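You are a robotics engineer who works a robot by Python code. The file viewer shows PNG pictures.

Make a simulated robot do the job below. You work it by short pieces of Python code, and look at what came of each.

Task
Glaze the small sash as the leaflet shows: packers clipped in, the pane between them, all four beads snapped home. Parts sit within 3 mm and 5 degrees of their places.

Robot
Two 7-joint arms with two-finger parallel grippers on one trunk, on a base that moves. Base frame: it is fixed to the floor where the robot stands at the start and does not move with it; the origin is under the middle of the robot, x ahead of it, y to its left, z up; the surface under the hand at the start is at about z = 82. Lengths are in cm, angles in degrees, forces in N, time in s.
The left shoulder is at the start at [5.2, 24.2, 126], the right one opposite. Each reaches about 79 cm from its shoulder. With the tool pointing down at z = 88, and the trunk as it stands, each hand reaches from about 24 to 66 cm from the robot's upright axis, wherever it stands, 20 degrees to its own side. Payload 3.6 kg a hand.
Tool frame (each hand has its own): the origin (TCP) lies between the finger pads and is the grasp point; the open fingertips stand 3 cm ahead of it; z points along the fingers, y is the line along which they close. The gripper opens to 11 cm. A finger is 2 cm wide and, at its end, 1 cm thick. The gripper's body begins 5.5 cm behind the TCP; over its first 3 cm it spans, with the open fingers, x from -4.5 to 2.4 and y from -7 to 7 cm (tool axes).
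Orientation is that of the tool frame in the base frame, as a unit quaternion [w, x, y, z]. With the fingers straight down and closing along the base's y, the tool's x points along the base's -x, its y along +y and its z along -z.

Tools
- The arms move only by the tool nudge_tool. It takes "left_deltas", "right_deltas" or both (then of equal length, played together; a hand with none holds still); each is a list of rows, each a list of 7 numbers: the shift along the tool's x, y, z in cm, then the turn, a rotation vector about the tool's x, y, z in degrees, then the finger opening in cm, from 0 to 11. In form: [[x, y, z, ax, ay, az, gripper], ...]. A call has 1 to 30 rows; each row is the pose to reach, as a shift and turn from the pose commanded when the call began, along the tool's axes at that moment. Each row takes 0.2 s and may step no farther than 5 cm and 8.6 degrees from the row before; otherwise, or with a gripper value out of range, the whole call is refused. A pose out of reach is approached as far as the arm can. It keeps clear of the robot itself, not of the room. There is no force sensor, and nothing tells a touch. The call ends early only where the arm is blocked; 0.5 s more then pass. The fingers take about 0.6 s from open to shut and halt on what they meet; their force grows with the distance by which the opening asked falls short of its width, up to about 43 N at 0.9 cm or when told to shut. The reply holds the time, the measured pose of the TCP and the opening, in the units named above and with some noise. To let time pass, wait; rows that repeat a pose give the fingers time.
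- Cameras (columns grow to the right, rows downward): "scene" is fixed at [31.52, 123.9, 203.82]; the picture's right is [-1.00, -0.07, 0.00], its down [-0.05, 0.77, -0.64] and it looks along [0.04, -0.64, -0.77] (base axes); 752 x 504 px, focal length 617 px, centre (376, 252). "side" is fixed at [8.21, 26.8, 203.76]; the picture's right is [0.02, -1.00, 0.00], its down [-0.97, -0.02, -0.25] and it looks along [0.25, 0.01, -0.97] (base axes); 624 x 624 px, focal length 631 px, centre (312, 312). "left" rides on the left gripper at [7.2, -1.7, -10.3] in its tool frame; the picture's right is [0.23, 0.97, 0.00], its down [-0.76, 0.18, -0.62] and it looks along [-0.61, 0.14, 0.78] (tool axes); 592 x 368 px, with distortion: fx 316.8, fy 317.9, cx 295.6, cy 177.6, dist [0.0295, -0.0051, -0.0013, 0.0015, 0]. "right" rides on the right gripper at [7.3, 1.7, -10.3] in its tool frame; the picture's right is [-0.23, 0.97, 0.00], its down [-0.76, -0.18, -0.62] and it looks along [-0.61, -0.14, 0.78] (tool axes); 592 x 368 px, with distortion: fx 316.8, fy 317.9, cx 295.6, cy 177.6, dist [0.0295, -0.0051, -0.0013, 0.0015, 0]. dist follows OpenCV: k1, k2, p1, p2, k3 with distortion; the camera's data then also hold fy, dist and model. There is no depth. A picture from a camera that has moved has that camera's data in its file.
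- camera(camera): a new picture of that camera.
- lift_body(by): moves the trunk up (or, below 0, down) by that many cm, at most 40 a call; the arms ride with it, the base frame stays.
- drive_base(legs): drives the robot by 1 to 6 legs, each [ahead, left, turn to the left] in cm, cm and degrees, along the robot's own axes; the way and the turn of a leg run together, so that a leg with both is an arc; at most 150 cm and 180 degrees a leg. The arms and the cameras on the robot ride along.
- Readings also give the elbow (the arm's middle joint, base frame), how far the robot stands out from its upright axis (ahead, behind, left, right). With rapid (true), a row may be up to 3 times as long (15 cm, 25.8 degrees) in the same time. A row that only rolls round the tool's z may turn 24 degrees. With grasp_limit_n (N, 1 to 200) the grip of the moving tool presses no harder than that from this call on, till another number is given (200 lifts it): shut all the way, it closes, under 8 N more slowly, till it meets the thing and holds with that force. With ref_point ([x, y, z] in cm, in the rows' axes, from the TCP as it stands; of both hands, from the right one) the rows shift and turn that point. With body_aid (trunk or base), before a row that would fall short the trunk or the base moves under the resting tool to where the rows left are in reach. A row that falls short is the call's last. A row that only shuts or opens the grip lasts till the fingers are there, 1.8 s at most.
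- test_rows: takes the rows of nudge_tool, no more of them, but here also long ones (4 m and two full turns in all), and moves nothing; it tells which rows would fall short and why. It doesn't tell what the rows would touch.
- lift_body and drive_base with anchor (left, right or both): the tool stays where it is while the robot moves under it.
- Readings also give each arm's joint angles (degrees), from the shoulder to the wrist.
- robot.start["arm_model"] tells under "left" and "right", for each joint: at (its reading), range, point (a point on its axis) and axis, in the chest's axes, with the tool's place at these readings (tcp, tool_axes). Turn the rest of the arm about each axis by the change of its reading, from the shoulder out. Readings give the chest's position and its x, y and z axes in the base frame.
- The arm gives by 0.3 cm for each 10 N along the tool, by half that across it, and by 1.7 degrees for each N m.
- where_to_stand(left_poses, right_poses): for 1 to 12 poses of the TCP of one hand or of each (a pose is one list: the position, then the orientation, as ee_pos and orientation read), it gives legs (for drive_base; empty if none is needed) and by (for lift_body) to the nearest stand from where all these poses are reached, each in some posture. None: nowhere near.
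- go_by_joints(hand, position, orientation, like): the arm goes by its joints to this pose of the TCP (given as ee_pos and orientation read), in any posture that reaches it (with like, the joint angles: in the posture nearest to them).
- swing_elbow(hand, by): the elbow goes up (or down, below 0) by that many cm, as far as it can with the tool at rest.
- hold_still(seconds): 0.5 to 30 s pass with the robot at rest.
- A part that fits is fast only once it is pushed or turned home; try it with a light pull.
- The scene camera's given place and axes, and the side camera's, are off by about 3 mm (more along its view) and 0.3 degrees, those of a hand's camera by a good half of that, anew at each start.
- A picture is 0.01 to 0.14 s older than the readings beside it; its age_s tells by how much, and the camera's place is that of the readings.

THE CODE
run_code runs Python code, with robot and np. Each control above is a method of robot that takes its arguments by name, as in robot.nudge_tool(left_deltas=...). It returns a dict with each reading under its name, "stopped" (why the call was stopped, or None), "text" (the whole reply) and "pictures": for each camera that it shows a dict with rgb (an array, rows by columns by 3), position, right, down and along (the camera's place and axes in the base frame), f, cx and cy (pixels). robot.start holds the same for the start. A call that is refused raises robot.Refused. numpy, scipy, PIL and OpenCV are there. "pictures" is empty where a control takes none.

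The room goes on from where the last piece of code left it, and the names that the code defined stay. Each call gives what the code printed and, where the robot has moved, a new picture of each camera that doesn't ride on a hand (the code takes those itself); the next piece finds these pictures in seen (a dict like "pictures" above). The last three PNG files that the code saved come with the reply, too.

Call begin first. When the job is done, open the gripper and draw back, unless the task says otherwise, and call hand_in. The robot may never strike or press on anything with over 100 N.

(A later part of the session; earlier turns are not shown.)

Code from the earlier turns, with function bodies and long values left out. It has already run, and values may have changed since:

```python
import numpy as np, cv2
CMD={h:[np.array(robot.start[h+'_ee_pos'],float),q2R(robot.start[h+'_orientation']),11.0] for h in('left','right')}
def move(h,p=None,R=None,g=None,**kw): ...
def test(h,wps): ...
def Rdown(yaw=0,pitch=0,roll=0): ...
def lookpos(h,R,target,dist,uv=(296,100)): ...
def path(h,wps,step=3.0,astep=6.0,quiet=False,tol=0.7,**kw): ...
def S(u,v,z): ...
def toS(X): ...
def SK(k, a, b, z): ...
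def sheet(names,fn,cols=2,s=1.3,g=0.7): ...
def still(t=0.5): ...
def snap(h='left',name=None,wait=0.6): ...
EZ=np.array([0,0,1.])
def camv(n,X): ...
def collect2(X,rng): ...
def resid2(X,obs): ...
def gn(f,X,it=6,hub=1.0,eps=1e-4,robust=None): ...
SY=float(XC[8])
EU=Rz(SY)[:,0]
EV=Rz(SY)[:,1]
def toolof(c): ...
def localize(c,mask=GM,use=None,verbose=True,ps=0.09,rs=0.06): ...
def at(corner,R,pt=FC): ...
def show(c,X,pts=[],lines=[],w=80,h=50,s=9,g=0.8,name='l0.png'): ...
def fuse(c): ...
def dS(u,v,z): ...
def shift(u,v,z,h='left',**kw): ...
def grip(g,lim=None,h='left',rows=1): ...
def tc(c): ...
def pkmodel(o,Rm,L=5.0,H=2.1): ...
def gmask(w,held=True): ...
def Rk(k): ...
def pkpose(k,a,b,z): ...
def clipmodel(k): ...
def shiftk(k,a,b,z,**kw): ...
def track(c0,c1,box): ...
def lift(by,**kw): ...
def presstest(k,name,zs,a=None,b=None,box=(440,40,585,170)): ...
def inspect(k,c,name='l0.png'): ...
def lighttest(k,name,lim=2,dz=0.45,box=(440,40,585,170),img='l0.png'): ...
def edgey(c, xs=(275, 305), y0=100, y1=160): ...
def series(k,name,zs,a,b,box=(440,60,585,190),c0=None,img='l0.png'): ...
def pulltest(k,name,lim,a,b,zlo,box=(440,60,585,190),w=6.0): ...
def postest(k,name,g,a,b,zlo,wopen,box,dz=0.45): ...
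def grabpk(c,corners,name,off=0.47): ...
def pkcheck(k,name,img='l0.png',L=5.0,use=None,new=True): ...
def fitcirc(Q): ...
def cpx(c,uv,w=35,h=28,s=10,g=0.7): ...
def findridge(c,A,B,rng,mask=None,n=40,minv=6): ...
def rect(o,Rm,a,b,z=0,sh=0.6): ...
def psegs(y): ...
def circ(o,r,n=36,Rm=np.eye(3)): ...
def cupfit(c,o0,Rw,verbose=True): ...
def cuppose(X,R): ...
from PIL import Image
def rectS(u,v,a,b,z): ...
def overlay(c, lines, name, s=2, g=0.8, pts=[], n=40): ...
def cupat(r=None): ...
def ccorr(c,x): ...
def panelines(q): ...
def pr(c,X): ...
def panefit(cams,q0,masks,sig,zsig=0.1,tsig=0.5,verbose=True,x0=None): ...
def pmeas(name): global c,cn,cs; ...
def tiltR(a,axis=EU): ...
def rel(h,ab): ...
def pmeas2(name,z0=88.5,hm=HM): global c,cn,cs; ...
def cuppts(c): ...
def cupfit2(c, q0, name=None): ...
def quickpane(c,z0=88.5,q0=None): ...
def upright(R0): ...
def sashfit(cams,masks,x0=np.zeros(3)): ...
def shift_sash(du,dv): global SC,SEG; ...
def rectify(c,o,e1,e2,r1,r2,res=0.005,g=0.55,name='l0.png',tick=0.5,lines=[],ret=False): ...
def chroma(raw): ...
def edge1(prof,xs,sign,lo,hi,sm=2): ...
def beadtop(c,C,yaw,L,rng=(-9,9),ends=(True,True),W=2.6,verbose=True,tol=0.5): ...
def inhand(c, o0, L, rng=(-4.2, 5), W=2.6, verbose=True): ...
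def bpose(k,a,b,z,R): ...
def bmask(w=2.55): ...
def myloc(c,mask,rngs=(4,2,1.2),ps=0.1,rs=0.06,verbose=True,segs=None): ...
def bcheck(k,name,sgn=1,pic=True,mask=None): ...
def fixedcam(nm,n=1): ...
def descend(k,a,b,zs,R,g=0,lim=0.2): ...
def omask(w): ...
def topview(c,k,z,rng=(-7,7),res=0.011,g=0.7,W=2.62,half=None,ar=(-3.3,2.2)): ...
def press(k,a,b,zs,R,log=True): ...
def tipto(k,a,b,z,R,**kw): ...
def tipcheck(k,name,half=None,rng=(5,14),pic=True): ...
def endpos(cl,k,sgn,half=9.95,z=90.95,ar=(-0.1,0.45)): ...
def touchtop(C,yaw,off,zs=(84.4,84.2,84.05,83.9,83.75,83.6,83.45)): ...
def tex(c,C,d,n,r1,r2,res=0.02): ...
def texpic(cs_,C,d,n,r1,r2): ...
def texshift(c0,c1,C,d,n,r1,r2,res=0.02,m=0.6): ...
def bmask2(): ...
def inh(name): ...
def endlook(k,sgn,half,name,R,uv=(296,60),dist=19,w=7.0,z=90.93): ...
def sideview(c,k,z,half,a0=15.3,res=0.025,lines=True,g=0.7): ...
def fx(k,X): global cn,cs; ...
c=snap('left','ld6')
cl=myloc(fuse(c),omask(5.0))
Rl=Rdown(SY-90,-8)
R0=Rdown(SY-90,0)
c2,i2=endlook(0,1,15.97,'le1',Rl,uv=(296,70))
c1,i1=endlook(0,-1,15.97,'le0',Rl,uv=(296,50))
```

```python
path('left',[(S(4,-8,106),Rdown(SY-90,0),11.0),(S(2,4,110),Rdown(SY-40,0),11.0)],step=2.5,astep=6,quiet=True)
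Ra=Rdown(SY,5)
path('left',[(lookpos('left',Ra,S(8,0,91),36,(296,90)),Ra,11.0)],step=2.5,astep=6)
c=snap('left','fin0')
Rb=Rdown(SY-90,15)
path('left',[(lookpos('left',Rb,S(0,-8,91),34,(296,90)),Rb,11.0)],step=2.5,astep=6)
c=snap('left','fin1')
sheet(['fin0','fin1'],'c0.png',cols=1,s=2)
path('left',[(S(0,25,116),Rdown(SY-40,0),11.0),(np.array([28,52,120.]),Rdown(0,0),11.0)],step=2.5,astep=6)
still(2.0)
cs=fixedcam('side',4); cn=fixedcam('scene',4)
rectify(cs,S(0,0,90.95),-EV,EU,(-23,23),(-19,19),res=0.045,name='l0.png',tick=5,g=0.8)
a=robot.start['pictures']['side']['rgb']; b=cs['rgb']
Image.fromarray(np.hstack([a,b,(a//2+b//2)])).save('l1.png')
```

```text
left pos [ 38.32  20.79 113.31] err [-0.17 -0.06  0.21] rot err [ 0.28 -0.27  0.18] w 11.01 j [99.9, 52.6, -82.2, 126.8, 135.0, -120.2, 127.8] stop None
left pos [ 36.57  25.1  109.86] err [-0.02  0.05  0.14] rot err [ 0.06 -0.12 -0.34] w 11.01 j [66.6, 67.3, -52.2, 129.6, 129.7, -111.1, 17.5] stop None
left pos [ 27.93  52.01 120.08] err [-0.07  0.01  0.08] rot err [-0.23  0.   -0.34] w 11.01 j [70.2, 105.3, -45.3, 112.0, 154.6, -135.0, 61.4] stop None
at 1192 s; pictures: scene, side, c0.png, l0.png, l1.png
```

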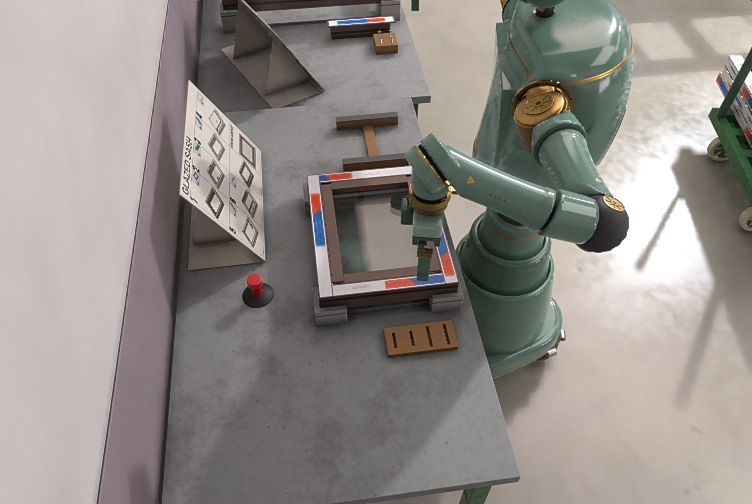

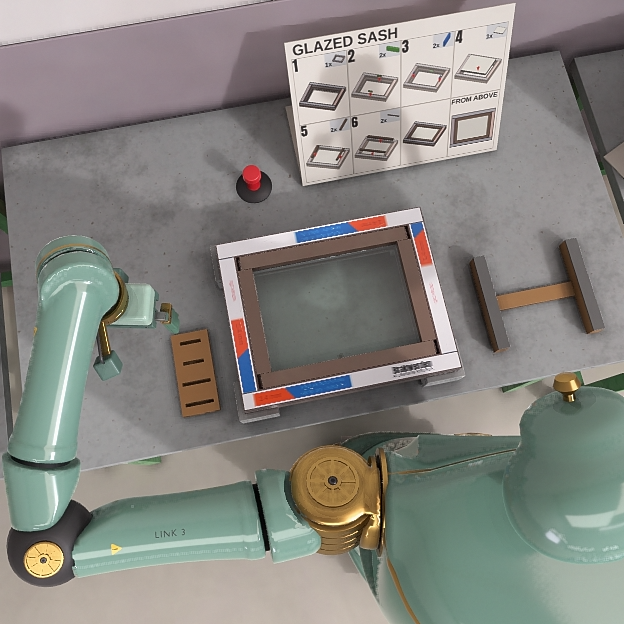

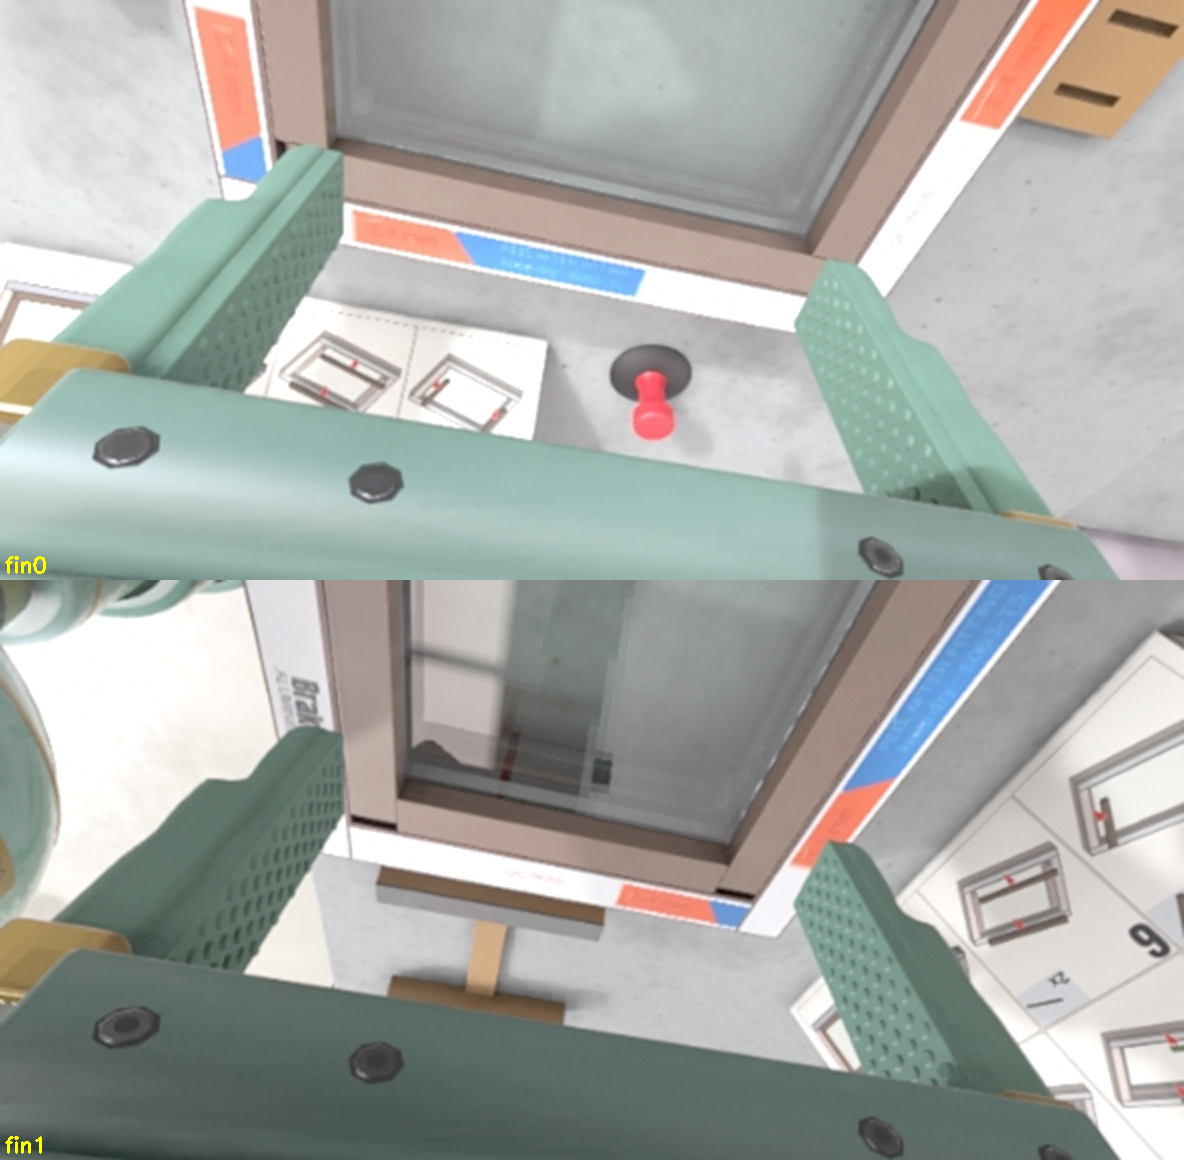

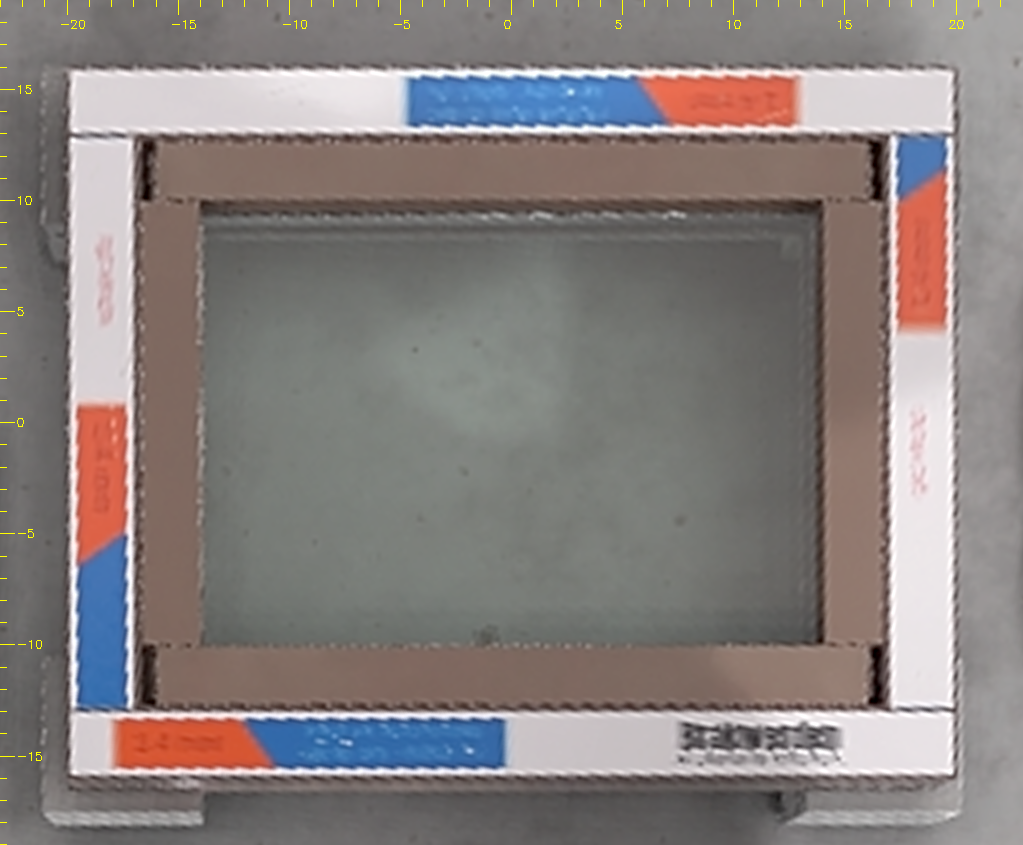

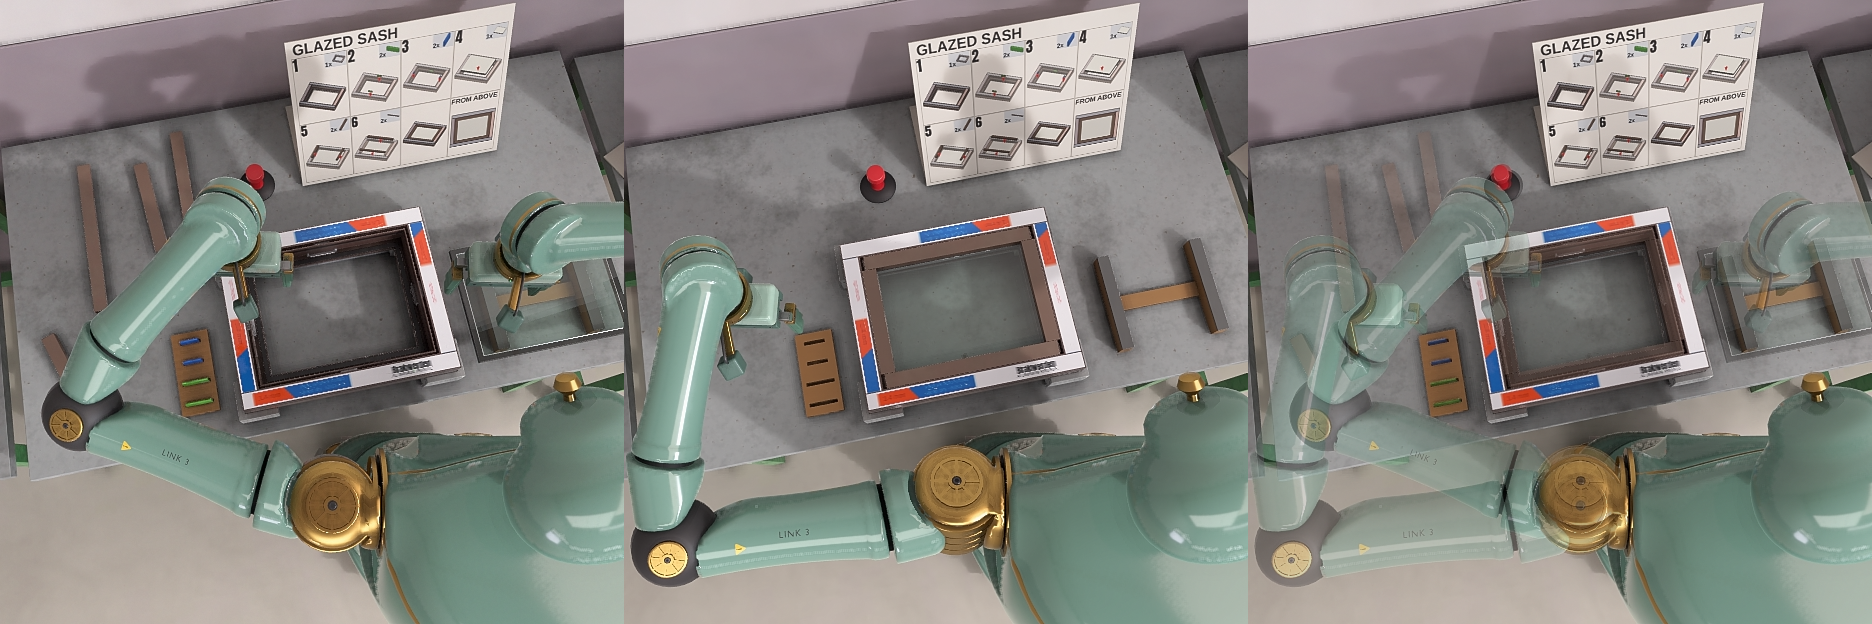

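Request:
hand_in()

```text
Handed in.
```

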